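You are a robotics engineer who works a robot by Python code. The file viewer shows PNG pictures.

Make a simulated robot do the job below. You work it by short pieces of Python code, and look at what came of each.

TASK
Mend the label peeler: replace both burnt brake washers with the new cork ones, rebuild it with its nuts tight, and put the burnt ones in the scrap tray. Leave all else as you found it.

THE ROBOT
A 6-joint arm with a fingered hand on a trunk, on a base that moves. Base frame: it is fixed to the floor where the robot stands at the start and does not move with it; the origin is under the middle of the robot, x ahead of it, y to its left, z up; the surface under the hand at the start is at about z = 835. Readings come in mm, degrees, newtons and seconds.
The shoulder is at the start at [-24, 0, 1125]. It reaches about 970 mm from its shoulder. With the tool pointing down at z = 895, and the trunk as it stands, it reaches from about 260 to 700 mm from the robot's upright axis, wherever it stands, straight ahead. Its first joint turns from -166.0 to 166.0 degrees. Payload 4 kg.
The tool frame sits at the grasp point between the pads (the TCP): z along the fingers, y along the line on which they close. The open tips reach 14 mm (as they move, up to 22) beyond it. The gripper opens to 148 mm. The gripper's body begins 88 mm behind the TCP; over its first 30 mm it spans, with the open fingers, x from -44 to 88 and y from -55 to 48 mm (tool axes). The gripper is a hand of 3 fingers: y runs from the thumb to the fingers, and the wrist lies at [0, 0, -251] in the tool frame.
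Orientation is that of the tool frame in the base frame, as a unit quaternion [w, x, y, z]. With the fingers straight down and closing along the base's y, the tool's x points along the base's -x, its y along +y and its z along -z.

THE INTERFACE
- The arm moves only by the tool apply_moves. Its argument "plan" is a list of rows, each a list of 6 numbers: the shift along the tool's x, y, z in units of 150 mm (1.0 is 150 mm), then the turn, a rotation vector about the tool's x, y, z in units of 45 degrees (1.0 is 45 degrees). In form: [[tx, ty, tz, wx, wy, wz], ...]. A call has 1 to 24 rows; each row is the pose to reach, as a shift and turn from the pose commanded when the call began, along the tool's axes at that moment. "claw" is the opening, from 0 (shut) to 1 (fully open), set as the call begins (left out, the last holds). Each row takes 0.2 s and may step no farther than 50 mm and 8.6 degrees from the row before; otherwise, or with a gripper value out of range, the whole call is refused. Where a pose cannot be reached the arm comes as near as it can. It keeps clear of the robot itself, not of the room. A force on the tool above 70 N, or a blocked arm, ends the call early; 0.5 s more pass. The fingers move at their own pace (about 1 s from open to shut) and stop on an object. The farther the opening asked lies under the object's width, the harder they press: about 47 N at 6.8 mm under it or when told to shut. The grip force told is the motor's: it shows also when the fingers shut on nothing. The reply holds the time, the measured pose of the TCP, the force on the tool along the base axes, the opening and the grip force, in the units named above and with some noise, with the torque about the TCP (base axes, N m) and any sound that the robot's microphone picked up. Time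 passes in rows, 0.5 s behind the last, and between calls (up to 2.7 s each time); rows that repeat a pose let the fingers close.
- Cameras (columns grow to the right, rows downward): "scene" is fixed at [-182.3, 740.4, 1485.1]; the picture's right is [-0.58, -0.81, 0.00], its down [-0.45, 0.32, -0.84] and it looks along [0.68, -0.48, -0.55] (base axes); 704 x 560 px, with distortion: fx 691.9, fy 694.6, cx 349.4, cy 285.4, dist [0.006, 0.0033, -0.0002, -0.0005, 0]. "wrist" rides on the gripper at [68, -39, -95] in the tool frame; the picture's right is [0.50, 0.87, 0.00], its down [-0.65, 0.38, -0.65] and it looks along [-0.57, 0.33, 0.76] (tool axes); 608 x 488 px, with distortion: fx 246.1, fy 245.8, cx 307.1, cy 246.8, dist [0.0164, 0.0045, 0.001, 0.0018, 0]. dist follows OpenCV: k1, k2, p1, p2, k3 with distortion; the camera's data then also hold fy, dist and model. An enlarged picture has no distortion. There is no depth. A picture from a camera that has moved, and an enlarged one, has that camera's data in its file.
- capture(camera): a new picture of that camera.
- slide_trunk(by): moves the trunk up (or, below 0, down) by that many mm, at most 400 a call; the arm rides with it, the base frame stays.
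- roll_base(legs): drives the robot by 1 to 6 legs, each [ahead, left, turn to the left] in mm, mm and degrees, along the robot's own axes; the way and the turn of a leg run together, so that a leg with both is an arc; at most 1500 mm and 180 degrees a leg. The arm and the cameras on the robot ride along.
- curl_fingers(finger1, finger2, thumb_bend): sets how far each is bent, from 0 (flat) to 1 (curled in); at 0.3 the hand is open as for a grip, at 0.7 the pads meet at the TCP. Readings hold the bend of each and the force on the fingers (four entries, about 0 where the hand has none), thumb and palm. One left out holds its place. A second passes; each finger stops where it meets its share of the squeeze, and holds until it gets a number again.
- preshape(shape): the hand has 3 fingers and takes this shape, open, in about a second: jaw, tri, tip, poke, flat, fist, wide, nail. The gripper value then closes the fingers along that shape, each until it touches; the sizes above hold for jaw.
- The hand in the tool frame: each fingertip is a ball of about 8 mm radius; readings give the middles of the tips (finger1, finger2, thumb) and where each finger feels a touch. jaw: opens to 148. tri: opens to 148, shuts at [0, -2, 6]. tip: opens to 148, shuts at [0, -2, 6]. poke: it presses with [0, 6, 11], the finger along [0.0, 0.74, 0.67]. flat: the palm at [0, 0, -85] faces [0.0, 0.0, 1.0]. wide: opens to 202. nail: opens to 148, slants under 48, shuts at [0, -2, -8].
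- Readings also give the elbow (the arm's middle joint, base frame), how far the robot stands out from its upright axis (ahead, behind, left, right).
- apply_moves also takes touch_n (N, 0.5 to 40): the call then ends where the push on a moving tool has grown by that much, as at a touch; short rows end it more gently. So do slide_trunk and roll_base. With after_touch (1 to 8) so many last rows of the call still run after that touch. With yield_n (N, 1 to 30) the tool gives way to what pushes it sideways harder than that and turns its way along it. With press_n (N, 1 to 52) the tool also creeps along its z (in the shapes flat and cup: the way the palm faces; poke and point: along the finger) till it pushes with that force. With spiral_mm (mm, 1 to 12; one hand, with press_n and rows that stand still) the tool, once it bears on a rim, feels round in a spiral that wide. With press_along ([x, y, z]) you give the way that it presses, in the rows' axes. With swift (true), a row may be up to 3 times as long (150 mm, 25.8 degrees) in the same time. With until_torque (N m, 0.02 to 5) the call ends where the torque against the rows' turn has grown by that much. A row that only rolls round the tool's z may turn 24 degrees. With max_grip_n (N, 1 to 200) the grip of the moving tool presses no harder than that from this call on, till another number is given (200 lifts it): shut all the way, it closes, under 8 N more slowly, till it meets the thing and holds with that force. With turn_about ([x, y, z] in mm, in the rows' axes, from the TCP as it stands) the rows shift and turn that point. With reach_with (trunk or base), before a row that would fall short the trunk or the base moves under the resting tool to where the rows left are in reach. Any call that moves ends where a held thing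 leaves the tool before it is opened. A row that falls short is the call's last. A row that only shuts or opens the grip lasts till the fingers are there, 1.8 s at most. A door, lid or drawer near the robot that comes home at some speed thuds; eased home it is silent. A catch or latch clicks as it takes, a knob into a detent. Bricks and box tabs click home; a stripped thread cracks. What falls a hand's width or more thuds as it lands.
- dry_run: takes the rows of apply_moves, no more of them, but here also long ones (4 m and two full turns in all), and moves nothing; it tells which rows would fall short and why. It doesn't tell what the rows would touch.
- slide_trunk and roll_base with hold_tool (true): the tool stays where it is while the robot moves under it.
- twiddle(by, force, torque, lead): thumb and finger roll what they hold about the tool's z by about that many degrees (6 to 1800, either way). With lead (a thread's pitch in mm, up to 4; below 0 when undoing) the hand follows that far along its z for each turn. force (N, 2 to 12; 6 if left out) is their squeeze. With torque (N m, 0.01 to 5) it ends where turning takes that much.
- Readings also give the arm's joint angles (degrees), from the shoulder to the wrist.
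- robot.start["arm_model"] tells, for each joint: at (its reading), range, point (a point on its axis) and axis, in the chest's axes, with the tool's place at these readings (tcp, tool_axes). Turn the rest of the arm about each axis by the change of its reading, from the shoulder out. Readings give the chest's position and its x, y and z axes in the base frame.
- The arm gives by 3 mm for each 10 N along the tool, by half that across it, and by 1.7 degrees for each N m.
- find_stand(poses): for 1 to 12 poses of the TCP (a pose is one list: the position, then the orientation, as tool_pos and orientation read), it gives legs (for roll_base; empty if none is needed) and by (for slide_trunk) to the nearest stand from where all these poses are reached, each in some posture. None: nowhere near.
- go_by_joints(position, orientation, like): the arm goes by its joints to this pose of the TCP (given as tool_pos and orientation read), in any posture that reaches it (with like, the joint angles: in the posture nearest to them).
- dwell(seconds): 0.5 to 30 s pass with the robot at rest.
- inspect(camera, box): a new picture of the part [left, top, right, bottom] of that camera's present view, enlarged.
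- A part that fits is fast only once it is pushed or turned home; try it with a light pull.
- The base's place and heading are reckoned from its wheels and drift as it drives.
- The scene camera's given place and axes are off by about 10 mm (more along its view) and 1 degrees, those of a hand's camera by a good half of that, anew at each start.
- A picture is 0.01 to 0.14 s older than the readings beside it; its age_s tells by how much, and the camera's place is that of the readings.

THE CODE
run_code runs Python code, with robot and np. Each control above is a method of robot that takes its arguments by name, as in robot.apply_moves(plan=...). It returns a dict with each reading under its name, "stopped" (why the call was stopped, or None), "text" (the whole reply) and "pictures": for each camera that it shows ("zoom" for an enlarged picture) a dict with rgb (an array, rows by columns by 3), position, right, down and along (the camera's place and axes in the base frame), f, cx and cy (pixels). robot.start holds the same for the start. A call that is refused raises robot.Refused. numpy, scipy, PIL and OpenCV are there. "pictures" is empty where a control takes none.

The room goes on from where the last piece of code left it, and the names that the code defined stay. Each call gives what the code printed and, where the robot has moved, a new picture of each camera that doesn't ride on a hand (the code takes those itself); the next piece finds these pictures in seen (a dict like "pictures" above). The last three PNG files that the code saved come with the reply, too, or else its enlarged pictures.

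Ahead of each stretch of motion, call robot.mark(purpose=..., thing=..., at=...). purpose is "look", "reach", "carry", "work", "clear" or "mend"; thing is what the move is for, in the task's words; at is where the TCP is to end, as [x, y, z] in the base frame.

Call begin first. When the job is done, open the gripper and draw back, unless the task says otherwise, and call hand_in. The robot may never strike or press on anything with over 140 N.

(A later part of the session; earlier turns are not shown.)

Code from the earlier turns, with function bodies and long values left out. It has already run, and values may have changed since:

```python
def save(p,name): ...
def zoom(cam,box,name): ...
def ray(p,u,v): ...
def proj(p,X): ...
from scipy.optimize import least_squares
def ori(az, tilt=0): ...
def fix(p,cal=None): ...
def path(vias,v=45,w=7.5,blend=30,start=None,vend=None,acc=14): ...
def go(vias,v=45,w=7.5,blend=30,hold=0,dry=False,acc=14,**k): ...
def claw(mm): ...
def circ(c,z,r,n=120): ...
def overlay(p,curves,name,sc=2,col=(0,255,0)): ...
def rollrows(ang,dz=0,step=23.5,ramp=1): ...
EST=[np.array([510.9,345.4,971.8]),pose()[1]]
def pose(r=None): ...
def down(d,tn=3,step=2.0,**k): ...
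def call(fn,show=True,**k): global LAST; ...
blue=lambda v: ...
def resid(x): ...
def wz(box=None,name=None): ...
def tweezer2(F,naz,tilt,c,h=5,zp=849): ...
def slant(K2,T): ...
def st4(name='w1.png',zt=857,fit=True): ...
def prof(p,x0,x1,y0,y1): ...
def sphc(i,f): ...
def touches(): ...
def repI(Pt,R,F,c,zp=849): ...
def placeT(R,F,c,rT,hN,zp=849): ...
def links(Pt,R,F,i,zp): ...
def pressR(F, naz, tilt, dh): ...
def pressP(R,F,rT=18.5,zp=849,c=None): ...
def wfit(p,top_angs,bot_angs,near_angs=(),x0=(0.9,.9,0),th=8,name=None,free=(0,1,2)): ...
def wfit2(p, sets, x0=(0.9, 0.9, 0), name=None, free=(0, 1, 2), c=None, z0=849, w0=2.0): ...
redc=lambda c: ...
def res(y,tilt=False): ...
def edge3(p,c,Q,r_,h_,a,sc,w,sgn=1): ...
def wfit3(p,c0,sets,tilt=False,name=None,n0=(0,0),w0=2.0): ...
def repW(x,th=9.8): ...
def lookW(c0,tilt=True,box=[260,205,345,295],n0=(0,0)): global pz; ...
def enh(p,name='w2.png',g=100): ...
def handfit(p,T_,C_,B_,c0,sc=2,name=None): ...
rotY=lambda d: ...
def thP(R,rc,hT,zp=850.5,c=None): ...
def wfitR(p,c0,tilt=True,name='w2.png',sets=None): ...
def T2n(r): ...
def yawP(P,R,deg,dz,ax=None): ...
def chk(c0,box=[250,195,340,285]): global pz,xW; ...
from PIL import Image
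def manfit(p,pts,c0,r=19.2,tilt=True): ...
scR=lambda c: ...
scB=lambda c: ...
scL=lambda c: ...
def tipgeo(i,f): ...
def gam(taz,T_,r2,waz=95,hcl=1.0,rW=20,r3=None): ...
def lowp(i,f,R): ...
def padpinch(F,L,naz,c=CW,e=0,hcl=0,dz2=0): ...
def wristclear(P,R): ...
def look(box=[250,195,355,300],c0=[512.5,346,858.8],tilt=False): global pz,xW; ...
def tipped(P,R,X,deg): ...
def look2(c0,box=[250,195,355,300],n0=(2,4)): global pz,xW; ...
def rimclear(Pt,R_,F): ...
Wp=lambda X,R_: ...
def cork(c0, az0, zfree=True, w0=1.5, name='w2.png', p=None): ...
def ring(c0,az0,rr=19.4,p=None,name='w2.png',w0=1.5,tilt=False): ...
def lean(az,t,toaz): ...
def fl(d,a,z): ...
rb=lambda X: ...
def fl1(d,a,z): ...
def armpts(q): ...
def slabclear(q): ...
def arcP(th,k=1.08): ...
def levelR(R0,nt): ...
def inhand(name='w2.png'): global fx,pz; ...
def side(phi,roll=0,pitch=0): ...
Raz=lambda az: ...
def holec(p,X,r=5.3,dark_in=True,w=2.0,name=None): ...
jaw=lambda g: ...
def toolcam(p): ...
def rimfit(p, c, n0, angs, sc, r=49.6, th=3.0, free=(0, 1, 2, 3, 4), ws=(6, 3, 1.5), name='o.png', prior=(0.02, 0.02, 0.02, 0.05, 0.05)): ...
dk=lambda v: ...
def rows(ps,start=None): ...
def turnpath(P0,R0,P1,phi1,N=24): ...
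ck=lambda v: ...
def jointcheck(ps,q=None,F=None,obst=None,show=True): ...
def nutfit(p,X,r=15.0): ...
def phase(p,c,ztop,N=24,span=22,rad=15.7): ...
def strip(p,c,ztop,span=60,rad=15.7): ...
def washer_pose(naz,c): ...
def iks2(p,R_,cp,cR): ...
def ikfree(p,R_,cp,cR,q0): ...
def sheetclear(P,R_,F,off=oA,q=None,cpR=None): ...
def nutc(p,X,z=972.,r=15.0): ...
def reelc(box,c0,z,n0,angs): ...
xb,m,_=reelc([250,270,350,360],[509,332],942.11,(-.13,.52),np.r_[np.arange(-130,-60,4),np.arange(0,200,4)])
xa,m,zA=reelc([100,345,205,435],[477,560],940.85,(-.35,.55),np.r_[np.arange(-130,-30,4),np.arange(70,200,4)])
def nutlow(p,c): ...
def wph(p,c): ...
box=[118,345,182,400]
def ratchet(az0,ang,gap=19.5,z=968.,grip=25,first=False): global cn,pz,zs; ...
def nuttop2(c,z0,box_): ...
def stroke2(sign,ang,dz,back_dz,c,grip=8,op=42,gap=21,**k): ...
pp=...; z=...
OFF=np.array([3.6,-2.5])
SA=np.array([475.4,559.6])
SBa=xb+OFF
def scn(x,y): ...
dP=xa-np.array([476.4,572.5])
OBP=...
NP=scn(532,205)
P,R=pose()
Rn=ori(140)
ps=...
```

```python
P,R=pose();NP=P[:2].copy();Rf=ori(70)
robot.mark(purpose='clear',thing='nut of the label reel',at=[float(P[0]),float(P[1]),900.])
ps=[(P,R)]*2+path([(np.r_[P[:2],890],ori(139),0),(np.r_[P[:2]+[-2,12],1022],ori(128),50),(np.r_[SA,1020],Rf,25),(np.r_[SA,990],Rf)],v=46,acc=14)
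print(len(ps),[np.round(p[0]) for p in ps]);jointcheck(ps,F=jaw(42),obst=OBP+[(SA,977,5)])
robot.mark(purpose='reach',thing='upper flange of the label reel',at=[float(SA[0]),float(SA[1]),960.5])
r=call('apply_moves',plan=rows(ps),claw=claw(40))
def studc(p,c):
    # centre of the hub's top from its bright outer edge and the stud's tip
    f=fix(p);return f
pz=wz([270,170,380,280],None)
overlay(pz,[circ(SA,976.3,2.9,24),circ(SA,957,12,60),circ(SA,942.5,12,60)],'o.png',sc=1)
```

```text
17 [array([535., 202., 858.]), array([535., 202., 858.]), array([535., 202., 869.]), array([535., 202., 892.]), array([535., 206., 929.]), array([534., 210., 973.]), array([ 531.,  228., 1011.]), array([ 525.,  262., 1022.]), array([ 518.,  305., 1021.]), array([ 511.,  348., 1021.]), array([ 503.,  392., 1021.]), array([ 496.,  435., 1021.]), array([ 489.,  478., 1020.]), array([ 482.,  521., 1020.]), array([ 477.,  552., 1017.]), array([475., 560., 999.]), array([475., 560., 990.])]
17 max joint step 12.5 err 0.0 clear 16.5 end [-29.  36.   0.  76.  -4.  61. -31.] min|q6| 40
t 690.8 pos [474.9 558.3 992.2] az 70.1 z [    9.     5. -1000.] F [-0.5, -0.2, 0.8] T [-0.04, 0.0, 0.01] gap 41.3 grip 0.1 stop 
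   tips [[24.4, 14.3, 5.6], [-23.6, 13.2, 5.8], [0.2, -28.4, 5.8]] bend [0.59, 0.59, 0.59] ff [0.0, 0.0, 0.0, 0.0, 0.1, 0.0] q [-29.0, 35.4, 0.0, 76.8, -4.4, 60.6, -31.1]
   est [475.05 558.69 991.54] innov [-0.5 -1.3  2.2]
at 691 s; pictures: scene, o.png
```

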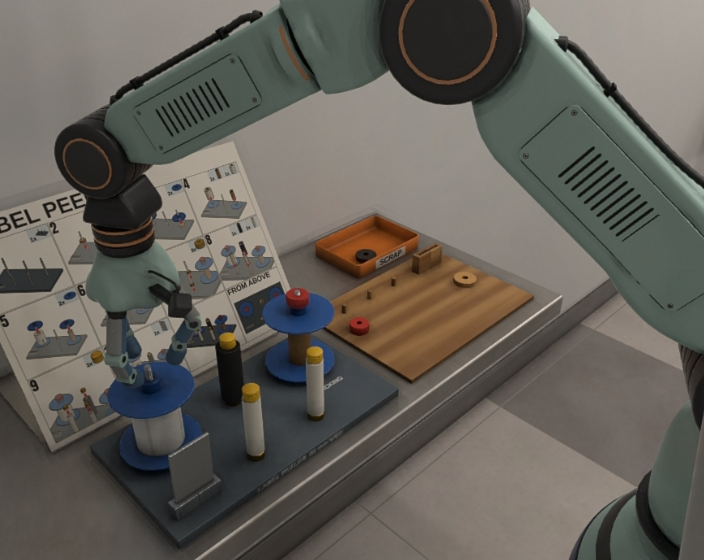

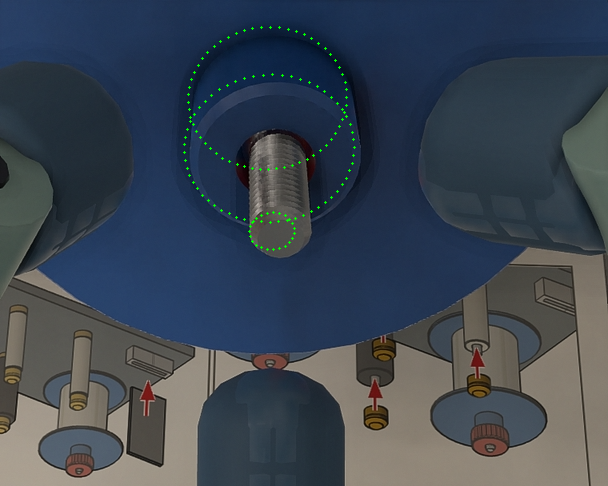

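```python
SAg=np.array([476.1,560.5])
r=go([(np.r_[SAg,975],Rf,5),(np.r_[SAg,960.2],Rf)],v=14,acc=7,show=False)
r=call('apply_moves',plan=rows([(np.r_[SAg,960.2],Rf)]*4),claw=claw(14),max_grip_n=6)
touches()
pz=wz([270,195,380,305],'w.png')
```

```text
t 693.2 pos [475.8 561.1 960.6] az 70.2 z [    3.    -5. -1000.] F [0.2, -0.5, 1.7] T [-0.01, 0.03, 0.02] gap 22.6 grip 5.6 stop 
   tips [[15.4, 8.4, 4.9], [-14.1, 8.9, 5.0], [-0.2, -18.1, 4.6]] bend [0.65, 0.66, 0.64] ff [4.4, 3.9, 0.0, 0.0, 6.4, 0.0] q [-28.9, 38.2, 0.0, 77.0, -4.7, 58.1, -30.8]
   >> mean force: [-0.18, -0.39, 2.01]
   >> touch: [[11.3, 4.8, 6.5], [-10.6, 5.0, 4.5], [0.1, -14.3, 8.2]]
   est [475.98 560.74 960.36] innov [-0.3  0.6  0.4]
  touch 0 from tip (world) [ 2.63 -4.78 -1.58] at [467.   569.09 953.83]
  touch 1 from tip (world) [-4.62 -2.47  0.5 ] at [487.66 561.82 955.88]
  touch 2 from tip (world) [ 1.02  3.67 -3.61] at [471.03 547.31 952.18]
  tips (world) [array([492.28, 564.3 , 955.38]), array([470.01, 543.64, 955.79])]
at 693 s; pictures: scene, w.png
```

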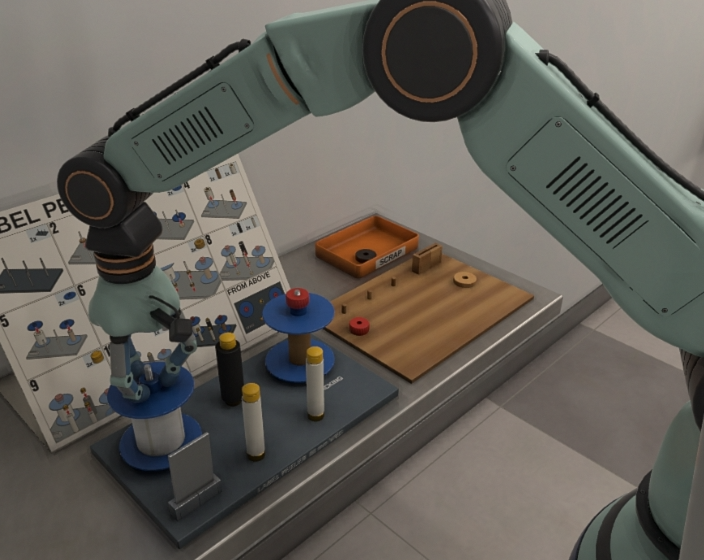

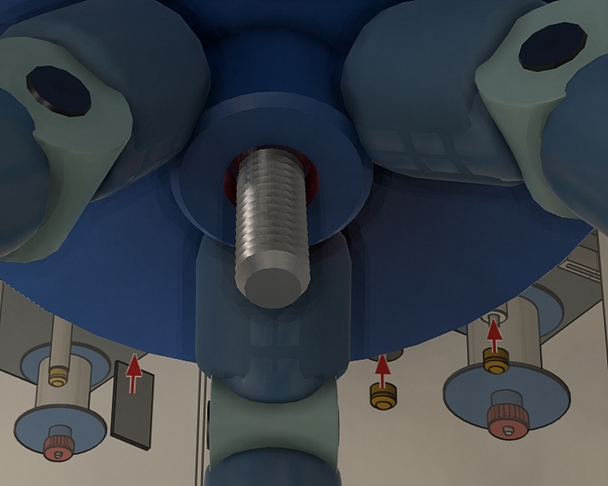

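```python
UP=scn(470,62)
robot.mark(purpose='carry',thing='upper flange of the label reel',at=[float(UP[0]),float(UP[1]),862.])
P,R=pose()
r=call('apply_moves',plan=rows([(P+[0,0,h],R) for h in (2,5,9,14,19,24,29,34,39,44)]),touch_n=4)
touches()
zs=zoom('scene',[95,325,215,445],'z.png')
```

```text
t 695.5 pos [ 477.   559.6 1003.5] az 70.2 z [    4.    -3. -1000.] F [-1.2, 0.3, -0.8] T [-0.01, 0.0, 0.02] gap 21.7 grip 5.9 stop 
   tips [[14.1, 8.5, 5.3], [-14.8, 8.8, 4.8], [-0.2, -18.1, 4.6]] bend [0.66, 0.66, 0.64] ff [3.6, 4.2, 0.0, 0.0, 5.0, 0.0] q [-29.1, 35.2, 0.0, 74.7, -4.5, 63.2, -31.1]
   >> touch: [[10.5, 3.7, 4.7], [-10.4, 4.4, 5.0], [-0.7, -11.5, 4.9]]
   est [ 476.69  559.94 1003.76] innov [ 1.02 -1.14 -0.86]
  touch 0 from tip (world) [ 1.75 -5.74  0.62] at [468.09 566.98 999.02]
  touch 1 from tip (world) [-5.63 -2.64 -0.21] at [487.98 560.54 998.79]
  touch 2 from tip (world) [ 2.71  6.04 -0.31] at [473.46 548.88 998.88]
  tips (world) [array([493.62, 563.18, 998.99]), array([470.75, 542.84, 999.18])]
at 696 s; pictures: scene, z.png
```

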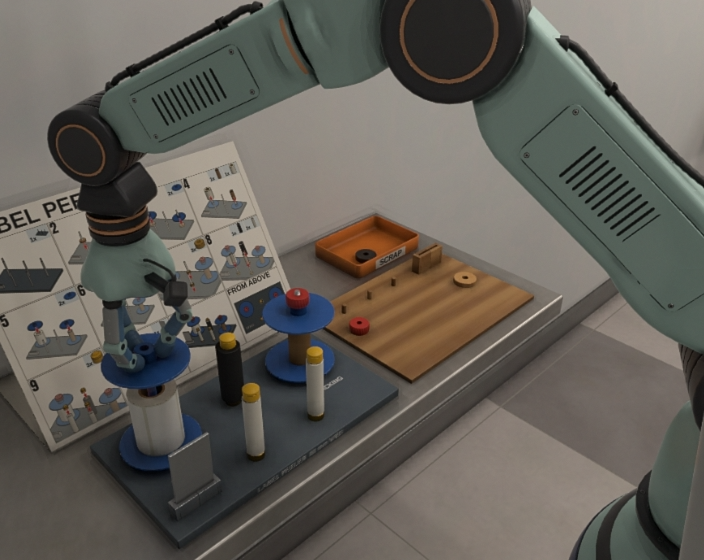

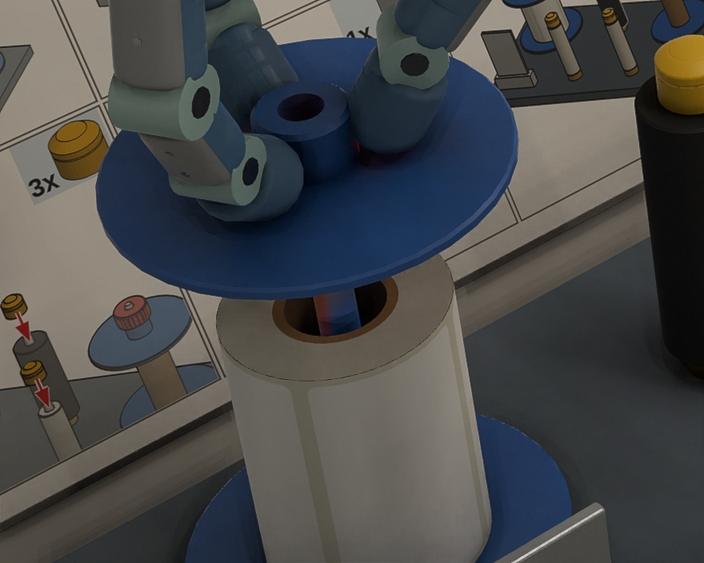

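```python
P,R=pose();Rn=ori(20)
ps=path([(np.r_[P[:2]+[0,-6],1026],ori(68),12),(np.r_[UP+[0,40],1026],ori(30),70),(np.r_[UP,872],Rn)],v=42,acc=11)
print(len(ps),[np.round(p[0]) for p in ps]);jointcheck(ps,F=jaw(24),obst=OBP)
r=call('apply_moves',plan=rows(ps))
r=down(15,tn=2.5,step=2.5)
zs=zoom('scene',[400,270,500,350],'z.png')
```

```text
18 [array([ 477.,  558., 1013.]), array([ 477.,  544., 1026.]), array([ 476.,  513., 1026.]), array([ 476.,  473., 1026.]), array([ 476.,  431., 1026.]), array([ 476.,  390., 1026.]), array([ 475.,  348., 1026.]), array([ 475.,  306., 1026.]), array([ 475.,  265., 1026.]), array([ 474.,  223., 1026.]), array([ 474.,  182., 1026.]), array([ 474.,  140., 1022.]), array([ 474.,  105., 1002.]), array([474.,  84., 966.]), array([474.,  74., 928.]), array([474.,  66., 899.]), array([474.,  62., 880.]), array([474.,  60., 872.])]
18 max joint step 5.5 err 0.0 clear 34.5 end [ 25.  34.   0. 103.   6.  36. -41.] min|q6| 36
t 699.6 pos [471.4  60.4 867.5] az 19.5 z [   -3.     7. -1000.] F [-0.6, -0.3, 0.4] T [0.02, -0.01, 0.03] gap 22.8 grip 6.0 stop 
   tips [[14.8, 9.0, 4.3], [-14.8, 8.8, 4.8], [-0.2, -18.1, 4.6]] bend [0.66, 0.66, 0.64] ff [3.6, 4.3, 0.1, 0.1, 5.3, 0.0] q [24.9, 34.3, 0.0, 103.5, 6.1, 35.7, -41.2]
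   >> touch: [[9.8, 4.8, 5.1], [-10.5, 3.6, 5.1], [-0.3, -12.4, 5.7]]
   est [471.4  60.4 867.5] innov [-2.2  0.9 -4.5]
t 701.2 pos [471.7  61.3 860.2] az 19.5 z [   -3.     7. -1000.] F [-0.2, -0.3, 0.1] T [-0.02, 0.03, 0.0] gap 21.7 grip 6.4 stop stopped in row 5: the force on the tool changed by as much as was asked; the commanded pos
   tips [[14.7, 8.8, 4.8], [-14.8, 8.8, 4.8], [-0.2, -18.1, 4.6]] bend [0.65, 0.66, 0.64] ff [3.8, 3.6, 0.0, 0.0, 5.5, 0.1] q [24.9, 35.2, 0.0, 103.5, 6.2, 34.8, -41.4]
   >> touch: [[11.4, 4.6, 6.7], [-11.1, 4.1, 4.4], [0.2, -12.0, 4.5]]
   est [471.7  61.3 860.2] innov None
at 701 s; pictures: scene, z.png
```

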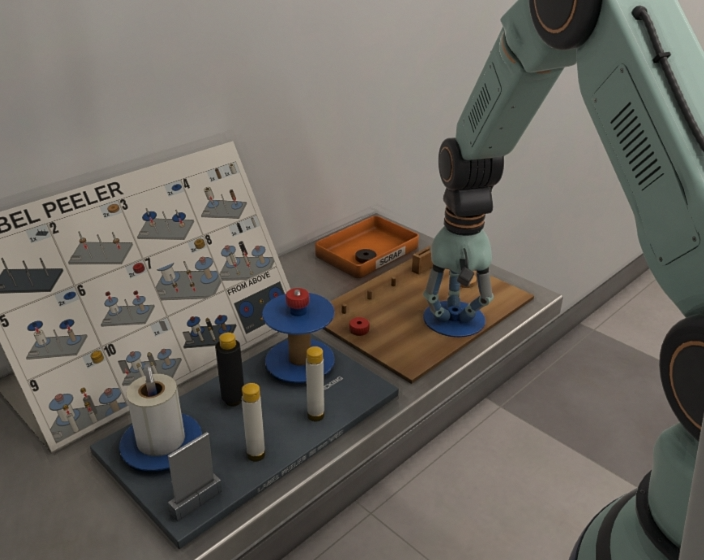

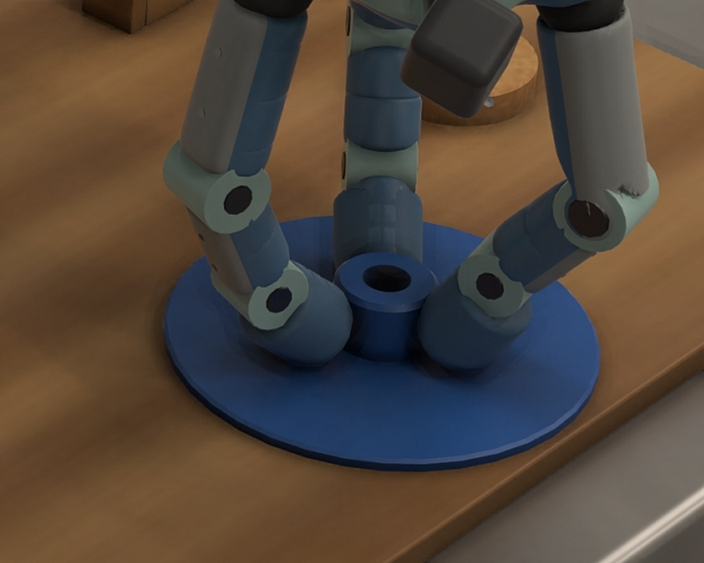

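```python
P,R=pose();UP=P[:2].copy();Rf=ori(36)
zr=robot.inspect(camera='scene',box=[115,360,185,415])['pictures']['zoom']
def rollc(p,c,z,r=29.7):
    f=fix(p);return f
overlay(zr,[circ(xa,939.5,29.7),circ(xa,939.5,12.5)],'o2.png',sc=1)
robot.mark(purpose='clear',thing='upper flange of the label reel',at=[float(P[0]),float(P[1]),900.])
ps=[(P,R)]+path([(np.r_[P[:2],893],R,0),(np.r_[P[:2]+[0,40],1018],ori(24),70),(np.r_[SA,1018],Rf,30),(np.r_[SA,968],Rf)],v=46,acc=14)
print(len(ps),[np.round(p[0]) for p in ps]);jointcheck(ps,F=jaw(78),obst=OBP+[(SA,977,5),(SA,940,30)])
robot.mark(purpose='reach',thing='label roll',at=[float(SA[0]),float(SA[1]),925.])
r=call('apply_moves',plan=rows(ps),claw=claw(78))
pz=wz([220,140,430,310],None)
overlay(pz,[circ(SA,976.3,2.9,24),circ(SA,939.5,29.7),circ(SA,939.5,12.5,60)],'o.png',sc=1)
```

```text
18 [array([472.,  61., 860.]), array([472.,  61., 871.]), array([472.,  62., 895.]), array([472.,  74., 932.]), array([472.,  89., 975.]), array([ 472.,  121., 1007.]), array([ 472.,  164., 1018.]), array([ 473.,  210., 1018.]), array([ 473.,  256., 1018.]), array([ 473.,  301., 1018.]), array([ 474.,  347., 1018.]), array([ 474.,  392., 1018.]), array([ 474.,  438., 1018.]), array([ 475.,  483., 1018.]), array([ 475.,  529., 1018.]), array([ 475.,  559., 1001.]), array([475., 560., 978.]), array([475., 560., 968.])]
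18 max joint step 6.5 err 0.0 clear 19.3 end [-29.  38.   0.  77.  -4.  59.   3.] min|q6| 35
t 706.1 pos [472.7 558.6 968.2] az 36.2 z [    2.    -5. -1000.] F [0.2, 0.3, -0.1] T [0.01, 0.0, 0.01] gap 79.1 grip 0.1 stop 
   tips [[40.4, 23.8, 5.8], [-40.6, 24.2, 6.2], [-0.1, -47.0, 5.2]] bend [0.49, 0.49, 0.48] ff [0.0, 0.0, 0.1, 0.0, 0.1, 0.0] q [-29.1, 37.1, 0.0, 77.6, -4.7, 58.7, 3.1]
   est [473.51 558.9  968.14] innov [-2.7 -1.   0.2]
at 706 s; pictures: scene, o2.png, o.png
```

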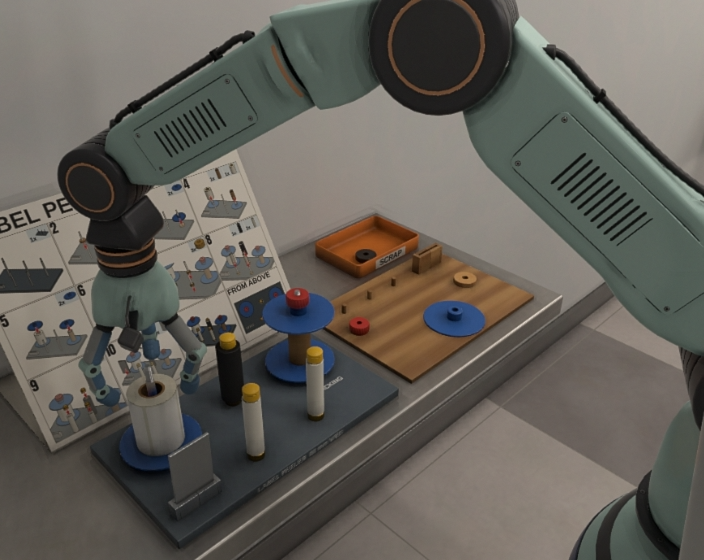

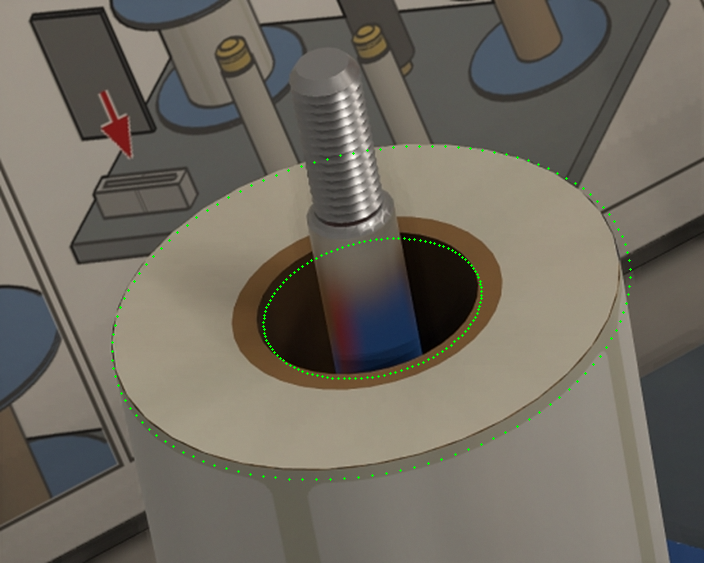

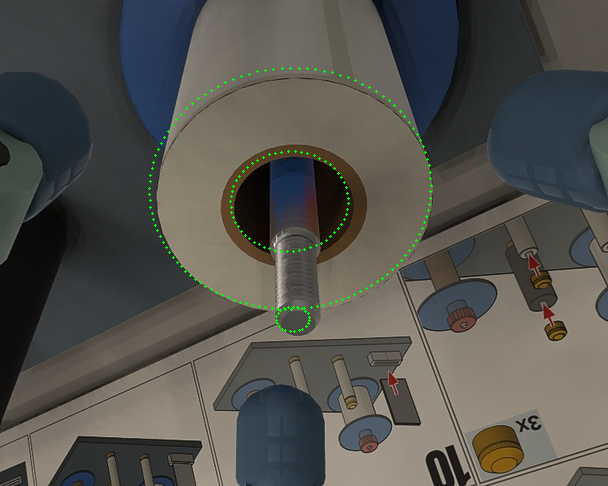

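```python
SAg=np.array([476.3,560.0])
r=go([(np.r_[SAg,952],Rf,6),(np.r_[SAg,925],Rf)],v=18,acc=8,show=False,claw=claw(70))
r=call('apply_moves',plan=rows([(np.r_[SAg,925],Rf)]*3),claw=claw(48),max_grip_n=12)
touches()
pz=wz([200,120,450,340],'w.png')
```

```text
t 708.4 pos [476.4 560.3 925.2] az 36.3 z [    3.     1. -1000.] F [0.1, -0.4, 0.0] T [0.02, 0.02, 0.01] gap 52.3 grip 11.8 stop 
   tips [[28.4, 16.8, 6.4], [-28.2, 16.7, 5.9], [0.1, -33.9, 6.5]] bend [0.56, 0.56, 0.56] ff [6.6, 7.1, 0.0, 0.1, 6.3, 0.0] q [-28.6, 40.6, 0.0, 78.7, -4.7, 53.7, 3.0]
   >> mean force: [0.15, -0.1, 0.32]
   >> touch: [[24.4, 13.5, 6.1], [-24.2, 13.8, 6.1], [0.2, -27.4, 6.4]]
   est [476.34 560.12 925.08] innov [0.1 0.3 0.2]
  touch 0 from tip (world) [-0.31 -5.18  0.3 ] at [472.87 587.79 918.99]
  touch 1 from tip (world) [-4.7   1.52 -0.21] at [501.76 548.71 919.01]
  touch 2 from tip (world) [5.19 3.91 0.11] at [454.1  544.13 918.64]
  tips (world) [array([506.46, 547.19, 919.21]), array([448.91, 540.22, 918.53])]
at 708 s; pictures: scene, w.png
```

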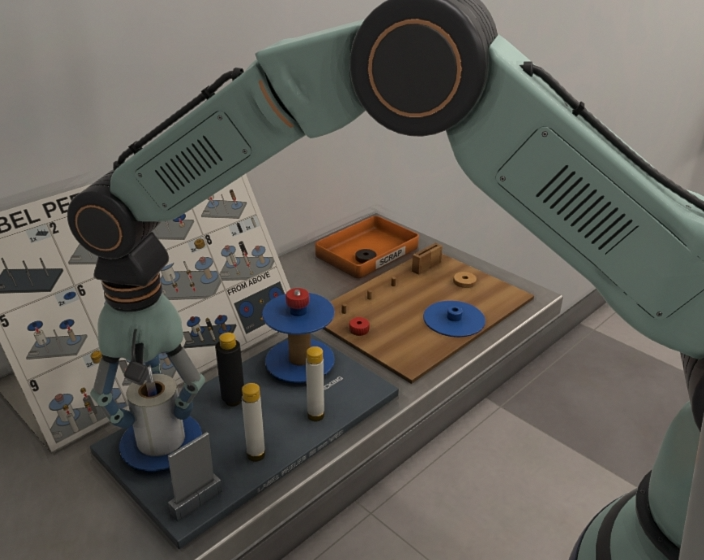

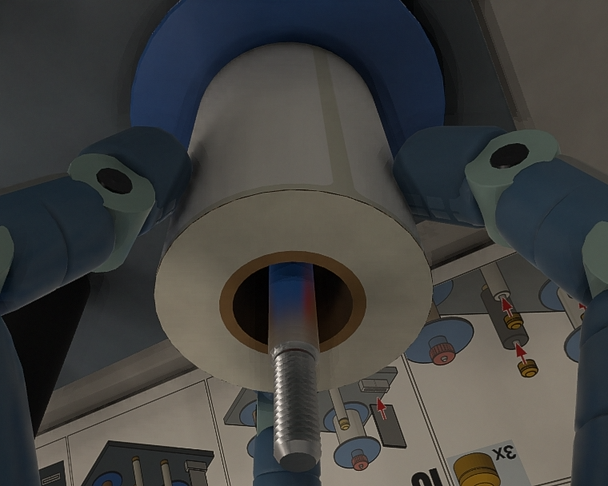

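```python
RP_=scn(548,122)
robot.mark(purpose='carry',thing='label roll',at=[float(RP_[0]),float(RP_[1]),907.])
P,R=pose()
r=call('apply_moves',plan=rows([(P+[0,0,h],R) for h in (1.5,5,11,19,28)]))
zs=zoom('scene',[100,380,220,490],'z.png')
```

```text
t 709.8 pos [474.4 559.5 953.7] az 36.3 z [    4.     3. -1000.] F [-0.2, -0.2, -1.2] T [0.02, 0.02, 0.01] gap 53.6 grip 11.6 stop 
   tips [[29.3, 16.7, 4.8], [-28.9, 16.2, 5.2], [0.0, -34.5, 5.4]] bend [0.56, 0.57, 0.55] ff [9.6, 10.0, 0.0, 0.0, 9.7, 0.0] q [-28.8, 38.4, 0.0, 77.8, -4.6, 56.8, 2.9]
   >> touch: [[25.3, 14.4, 4.6], [-24.5, 13.7, 5.6], [0.1, -28.2, 6.2]]
   est [474.98 559.69 953.51] innov [-1.94 -0.62  0.62]
at 710 s; pictures: scene, z.png
```

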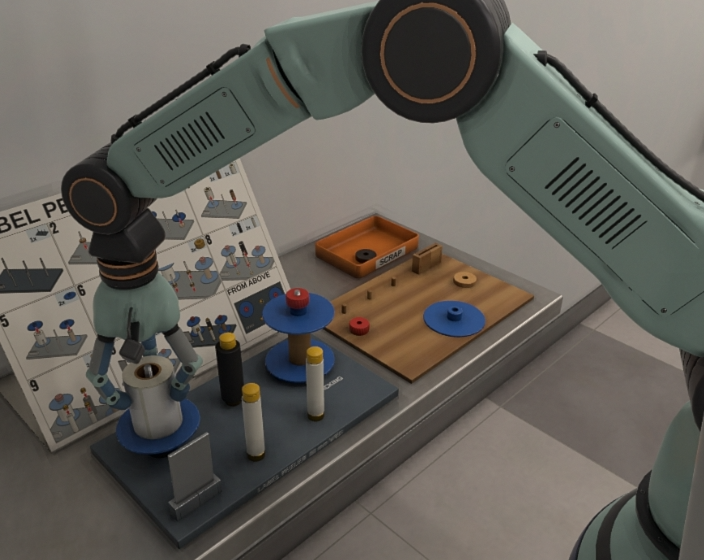

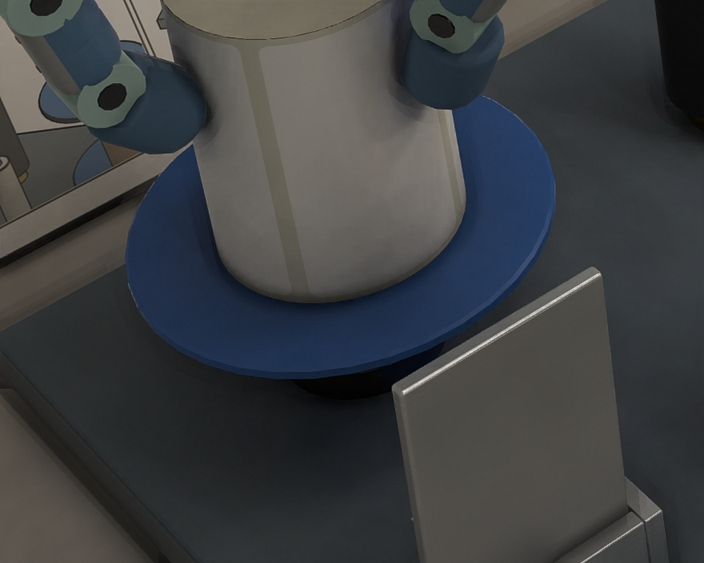

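```python
zs=robot.inspect(camera='scene',box=[108,385,212,468])['pictures']['zoom']
xs,ns,m,k=rimfit(zs,np.r_[xa,887],(0,0),np.r_[np.arange(55,185,4),np.arange(235,320,4)],blue,free=(2,3,4),ws=(5,3,1.5),name='o2.png',prior=(.002,)*5);print(xs,m,k)
pz=wz([200,90,450,340],'w.png')
```

```text
[471.97 562.32 886.43  -0.63  -0.34] 0.17 55
at 710 s; pictures: o2.png, w.png
```

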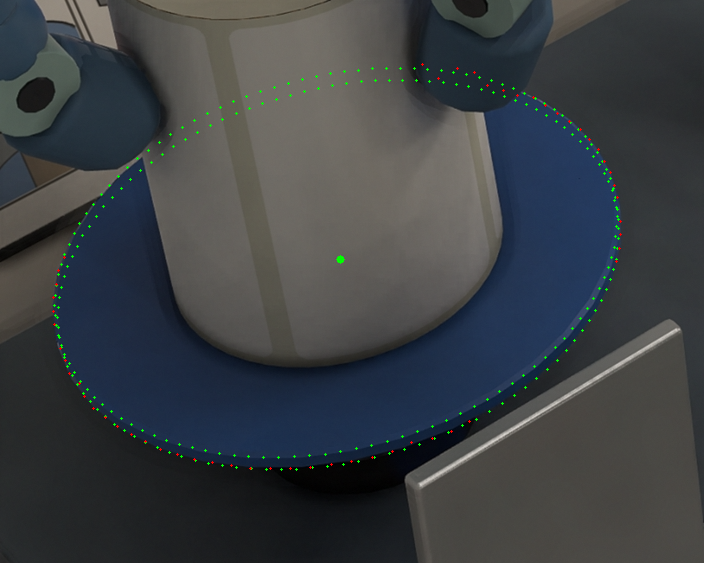

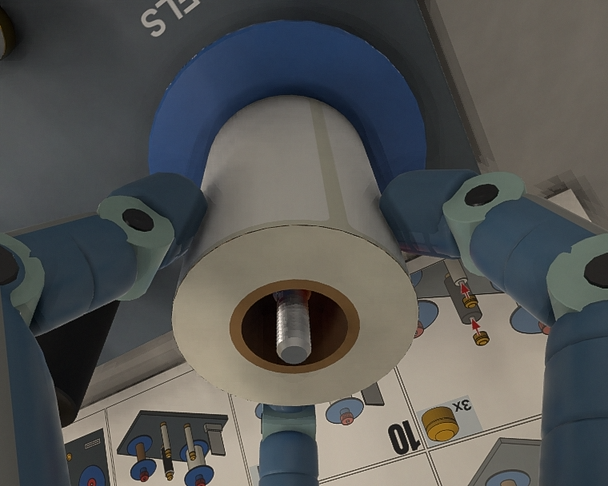

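```python
P,R=pose()
r=go([(np.r_[475.9,559.9,1028],R)],v=22,acc=12)
zs=robot.inspect(camera='scene',box=[95,335,205,430])['pictures']['zoom']
xs,ns,m,k=rimfit(zs,np.r_[xa,961],(0,0),np.r_[np.arange(75,260,4)],blue,free=(2,3,4),ws=(5,3,1.5),name='o2.png',prior=(.002,)*5);print(xs,m,k,xs[2]-EST[0][2])
pz=wz([200,90,450,340],'w.png')
```

```text
t 711.1 pos [ 476.4  560.5 1027.6] az 36.3 z [    4.     3. -1000.] F [-0.3, -0.1, -1.7] T [0.0, 0.0, -0.03] gap 53.9 grip 12.0 stop 
   tips [[28.6, 16.4, 5.1], [-28.9, 16.2, 5.2], [0.0, -34.5, 5.4]] bend [0.57, 0.56, 0.55] ff [9.2, 10.1, 0.0, 0.0, 9.9, 0.0] q [-29.2, 33.8, 0.0, 73.3, -4.3, 65.9, 2.5]
   >> touch: [[24.3, 14.3, 4.5], [-24.5, 13.1, 4.8], [0.0, -28.0, 5.5]]
   est [ 476.1   560.14 1027.84] innov [ 0.5  0.6 -0.4]
[471.97 562.32 961.99  -0.75   1.04] 0.12 47 -65.85207070756974
at 711 s; pictures: scene, o2.png, w.png
```

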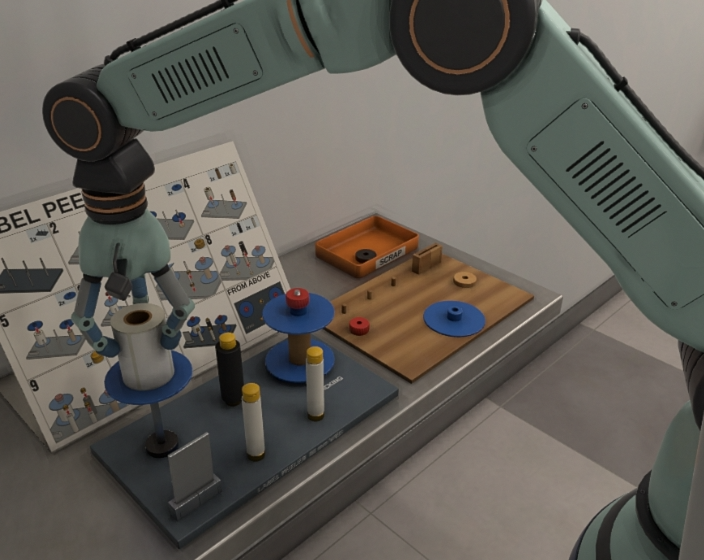

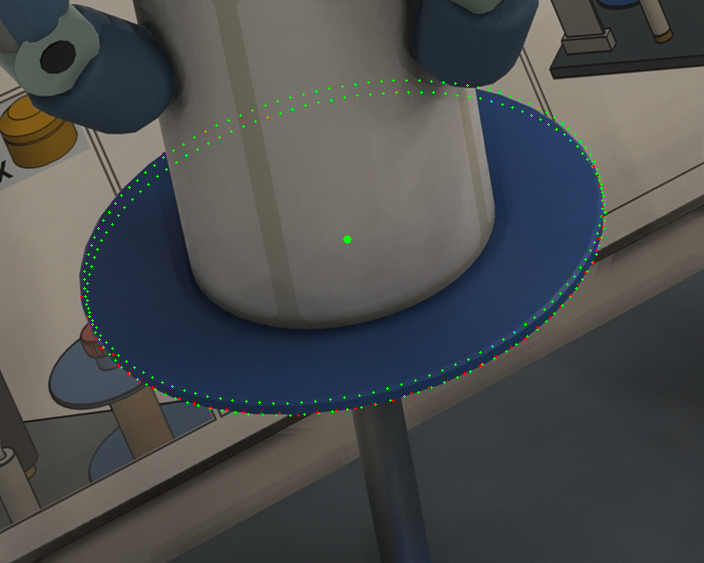

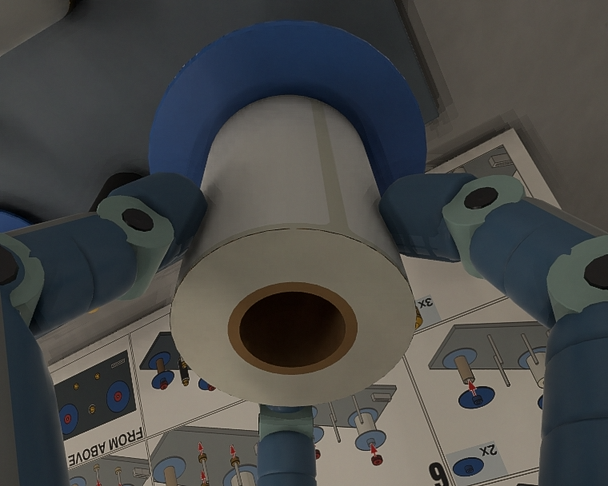

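```python
P,R=pose();RP_=scn(457,171);ROLLA=(P.copy(),R.copy())
robot.mark(purpose='carry',thing='label roll with its lower flange',at=[float(RP_[0]),float(RP_[1]),909.5])
ps=path([(np.r_[P[:2],1048],R,0,10),(np.r_[P[:2]+[0,-2],1066],R,12),(np.r_[RP_+[0,25],1064],R,55),(np.r_[RP_,920],R)],v=34,acc=8)
print(len(ps),[np.round(p[0]) for p in ps]);jointcheck(ps,F=jaw(56),obst=OBP)
print('disc clear',min(float(np.hypot(max(np.linalg.norm(p_[:2]-c)-rr-50,0),max(p_[2]-68-zt,0))) for p_,_ in ps for c,zt,rr in OBP))
r=call('apply_moves',plan=rows(ps))
r=down(15,tn=3,step=2.5)
zs=zoom('scene',[340,255,470,375],'z.png')
```

```text
21 [array([ 476.,  560., 1035.]), array([ 476.,  560., 1045.]), array([ 476.,  559., 1056.]), array([ 476.,  547., 1066.]), array([ 475.,  522., 1066.]), array([ 473.,  490., 1066.]), array([ 472.,  458., 1065.]), array([ 470.,  426., 1065.]), array([ 469.,  393., 1065.]), array([ 468.,  361., 1065.]), array([ 466.,  328., 1065.]), array([ 465.,  296., 1065.]), array([ 464.,  263., 1064.]), array([ 462.,  231., 1063.]), array([ 461.,  203., 1048.]), array([ 461.,  187., 1021.]), array([461., 180., 989.]), array([461., 176., 961.]), array([461., 172., 940.]), array([461., 170., 926.]), array([461., 168., 920.])]
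21 max joint step 4.8 err 0.0 clear 60.6 end [ 13.  25.   0. 110.   3.  38. -43.] min|q6| 38
disc clear 19.56144242487744
t 715.8 pos [459.1 168.3 920.7] az 35.9 z [    1.     2. -1000.] F [-0.2, 1.1, -0.8] T [0.0, -0.01, 0.01] gap 53.5 grip 12.1 stop 
   tips [[28.9, 16.1, 4.8], [-29.6, 16.0, 6.0], [0.0, -34.5, 5.4]] bend [0.57, 0.57, 0.55] ff [9.2, 9.7, 0.1, 0.0, 9.9, 0.0] q [12.7, 24.5, 0.0, 110.1, 2.9, 38.0, -42.8]
   >> touch: [[24.6, 13.7, 5.0], [-24.0, 12.8, 5.6], [0.2, -28.1, 4.5]]
   est [459.55 168.36 920.49] innov [-1.5 -0.2  0.7]
t 717.4 pos [459.2 168.5 905. ] az 36.0 z [    1.     2. -1000.] F [-0.1, 0.1, -1.0] T [0.03, -0.01, 0.01] gap 53.5 grip 12.2 stop 
   tips [[28.9, 16.1, 4.8], [-29.2, 15.9, 5.3], [0.0, -34.5, 5.4]] bend [0.57, 0.57, 0.55] ff [10.0, 9.2, 0.1, 0.0, 10.0, 0.0] q [12.6, 26.2, 0.0, 110.4, 3.0, 35.9, -42.9]
   >> touch: [[25.7, 13.1, 4.6], [-23.7, 12.9, 4.4], [0.1, -28.7, 4.9]]
   est [459.41 168.42 905.29] innov [-0.35  0.14 -0.49]
at 717 s; pictures: scene, z.png
```

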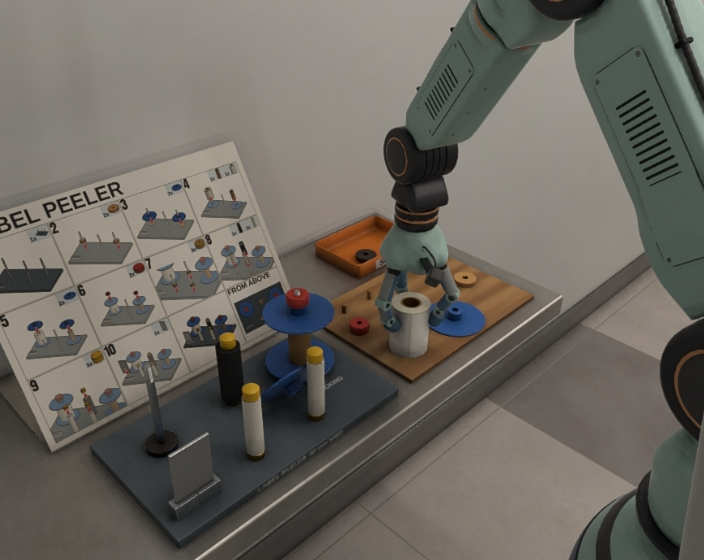

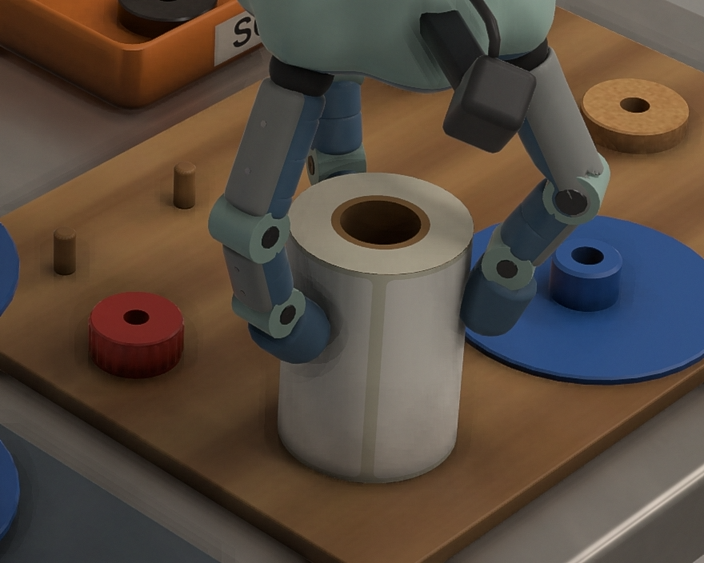

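```python
zs=zoom('scene',[230,330,350,430],'z.png')
w=wz(None,'w.png')
```

```text
at 717 s; pictures: z.png, w.png
```

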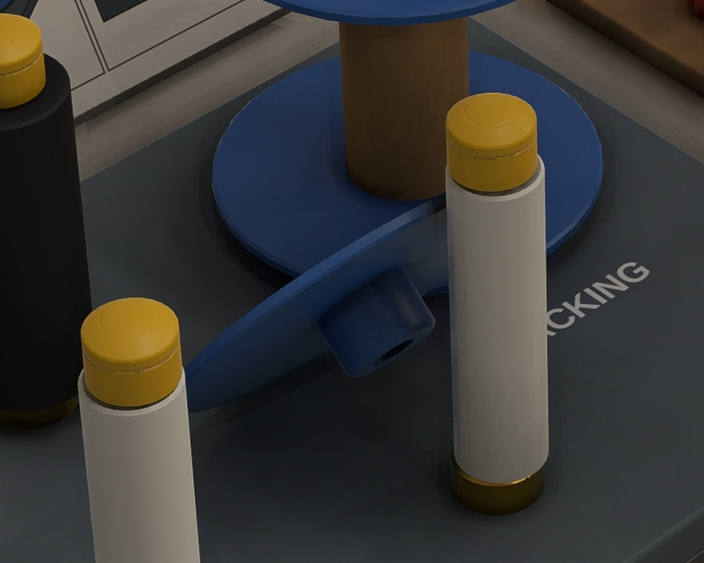

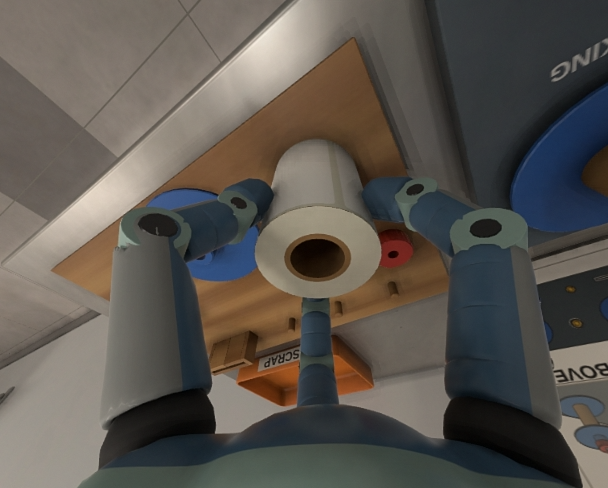

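```python
r=down(5,tn=3,step=1.7)
zs=zoom('scene',[215,320,365,440],'z.png')
```

```text
t 718.4 pos [459.2 168.6 904.6] az 36.0 z [    0.     0. -1000.] F [0.5, 0.6, -0.2] T [0.0, 0.01, 0.0] gap 53.2 grip 12.2 stop stopped in row 2: the force on the tool changed by as much as was asked; the commanded pos
   tips [[28.9, 16.1, 4.8], [-29.2, 15.9, 5.3], [-0.4, -34.1, 5.8]] bend [0.57, 0.57, 0.55] ff [9.8, 10.0, 0.0, 0.0, 10.0, 0.0] q [12.6, 26.3, 0.0, 110.4, 3.0, 35.9, -42.8]
   >> touch: [[24.9, 12.7, 4.9], [-24.1, 13.0, 4.5], [-0.4, -28.9, 6.3]]
   est [459.2 168.6 904.6] innov None
at 718 s; pictures: scene, z.png
```

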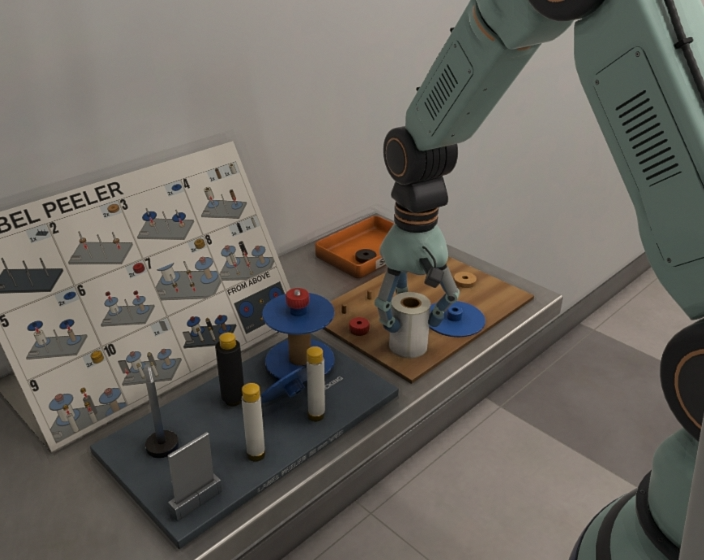

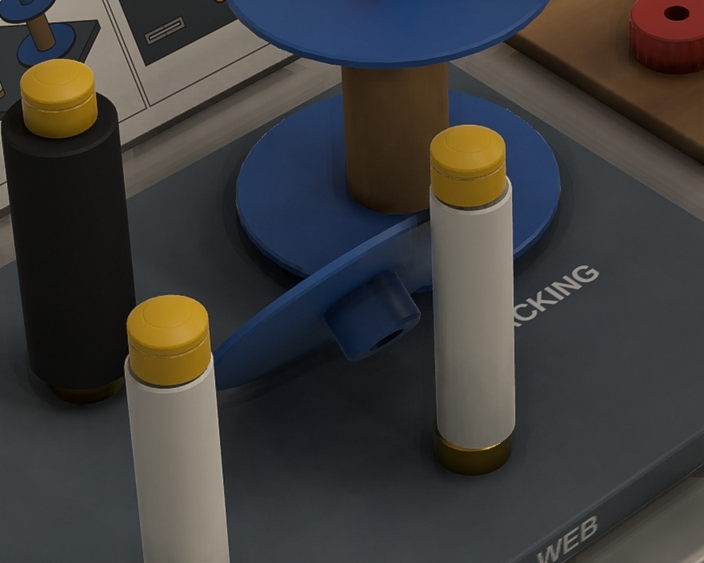

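```python
zF=robot.inspect(camera='scene',box=[250,352,325,412])['pictures']['zoom']
Image.fromarray(np.clip(zF['rgb'].astype(float)*1.9,0,255).astype(np.uint8)).save('z.png')
```

```text
at 718 s; pictures: z.png
```

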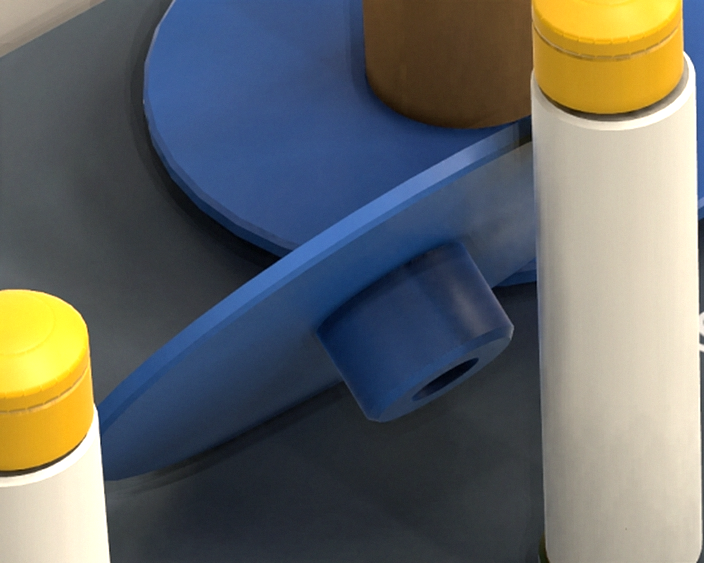

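```python
def nvec(az,el): return np.array([np.cos(np.radians(el))*np.cos(np.radians(az)),np.cos(np.radians(el))*np.sin(np.radians(az)),np.sin(np.radians(el))])
def ring(c,n,r,h,N=240):
    u=np.cross(n,[0,0,1.]);u/=np.linalg.norm(u);v=np.cross(u,n);a=np.linspace(0,2*np.pi,N)
    return c+h*n+r*(np.outer(np.cos(a),u)+np.outer(np.sin(a),v))
from scipy.spatial import cKDTree
def flfit(views,x0,zlow=None,wz_=1.):
    # views: (picture, shift to this frame, [(r,h,pixels)]); c is the middle of the disc, n points along the hub
    def res(x):
        n=nvec(x[3],x[4]);out=[]
        for p,sh,sets in views:
            f=fix(p);sc=np.linalg.norm(f['position']-x[:3])/p['f']
            for r_,h_,px in sets:
                q=proj(f,ring(x[:3]+sh,n,r_,h_,1500));out.append(cKDTree(q).query(np.array(px,float))[0]*sc)
        if zlow is not None: out.append([wz_*(ring(x[:3],n,49.6,1.5)[:,2].min()-zlow)])
        return np.concatenate(out)
    s=least_squares(res,x0,diff_step=None,x_scale=1,method='trf',loss='soft_l1',f_scale=.3);return s.x,np.sqrt(np.mean(s.fun**2))
setsF=[(49.6,-1.2,[(120,384),(170,339),(230,294),(300,247),(370,203),(440,162),(515,122)]),
       (49.6,1.2,[(140,390),(200,337),(260,294),(330,247),(400,205),(470,168),(520,147),(110,479),(160,469),(220,444),(280,415),(330,388),(500,282),(530,262)]),
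       (5.5,16.5,[(413,397),(430,394),(455,379),(478,359),(462,362),(437,377)]),
       (12,1.5,[(319,328),(345,302),(385,272),(425,250),(460,243)]),
       (12,15.3,[(368,419),(512,325),(400,390),(450,355)])]
best=None
for az_,el_ in ((180,-36),(170,-40),(190,-30)):
    o,d=ray(fix(zF),335,300);c0=o+d*(890-o[2])/d[2]
    x,e=flfit([(zF,np.zeros(3),setsF)],np.r_[c0,az_,el_],zlow=848.5);print(x,e)
    if best is None or e<best[1]: best=(x,e)
XF=best[0];nF=nvec(*XF[3:])
overlay(zF,[ring(XF[:3],nF,49.6,1.5),ring(XF[:3],nF,49.6,-1.5),ring(XF[:3],nF,12,1.5,60),ring(XF[:3],nF,12,15.3,60),ring(XF[:3],nF,5.5,16.5,30)],'o.png',sc=1)
Rg=ring(XF[:3],nF,49.6,0);print('top',Rg[Rg[:,2].argmax()],'low',Rg[Rg[:,2].argmin()])
for c,zt,rr in OBP[:3]: print(c-OFF,np.hypot(*(Rg[:,:2]-(c-OFF)).T).min()-rr)
```

```text
[438.78 391.06 890.72 183.87 -33.41] 0.2450814438121525
[438.78 391.06 890.72 183.87 -33.41] 0.24508266273529764
[438.78 391.06 890.72 183.87 -33.41] 0.24508259412302308
top [411.55 388.89 932.12] low [466.05 392.58 849.32]
[402.57 368.82] 0.2781968901747529
[387.57 466.82] 36.388463663790176
[493.57 443.82] 26.02457808315198
at 718 s; pictures: o.png
```

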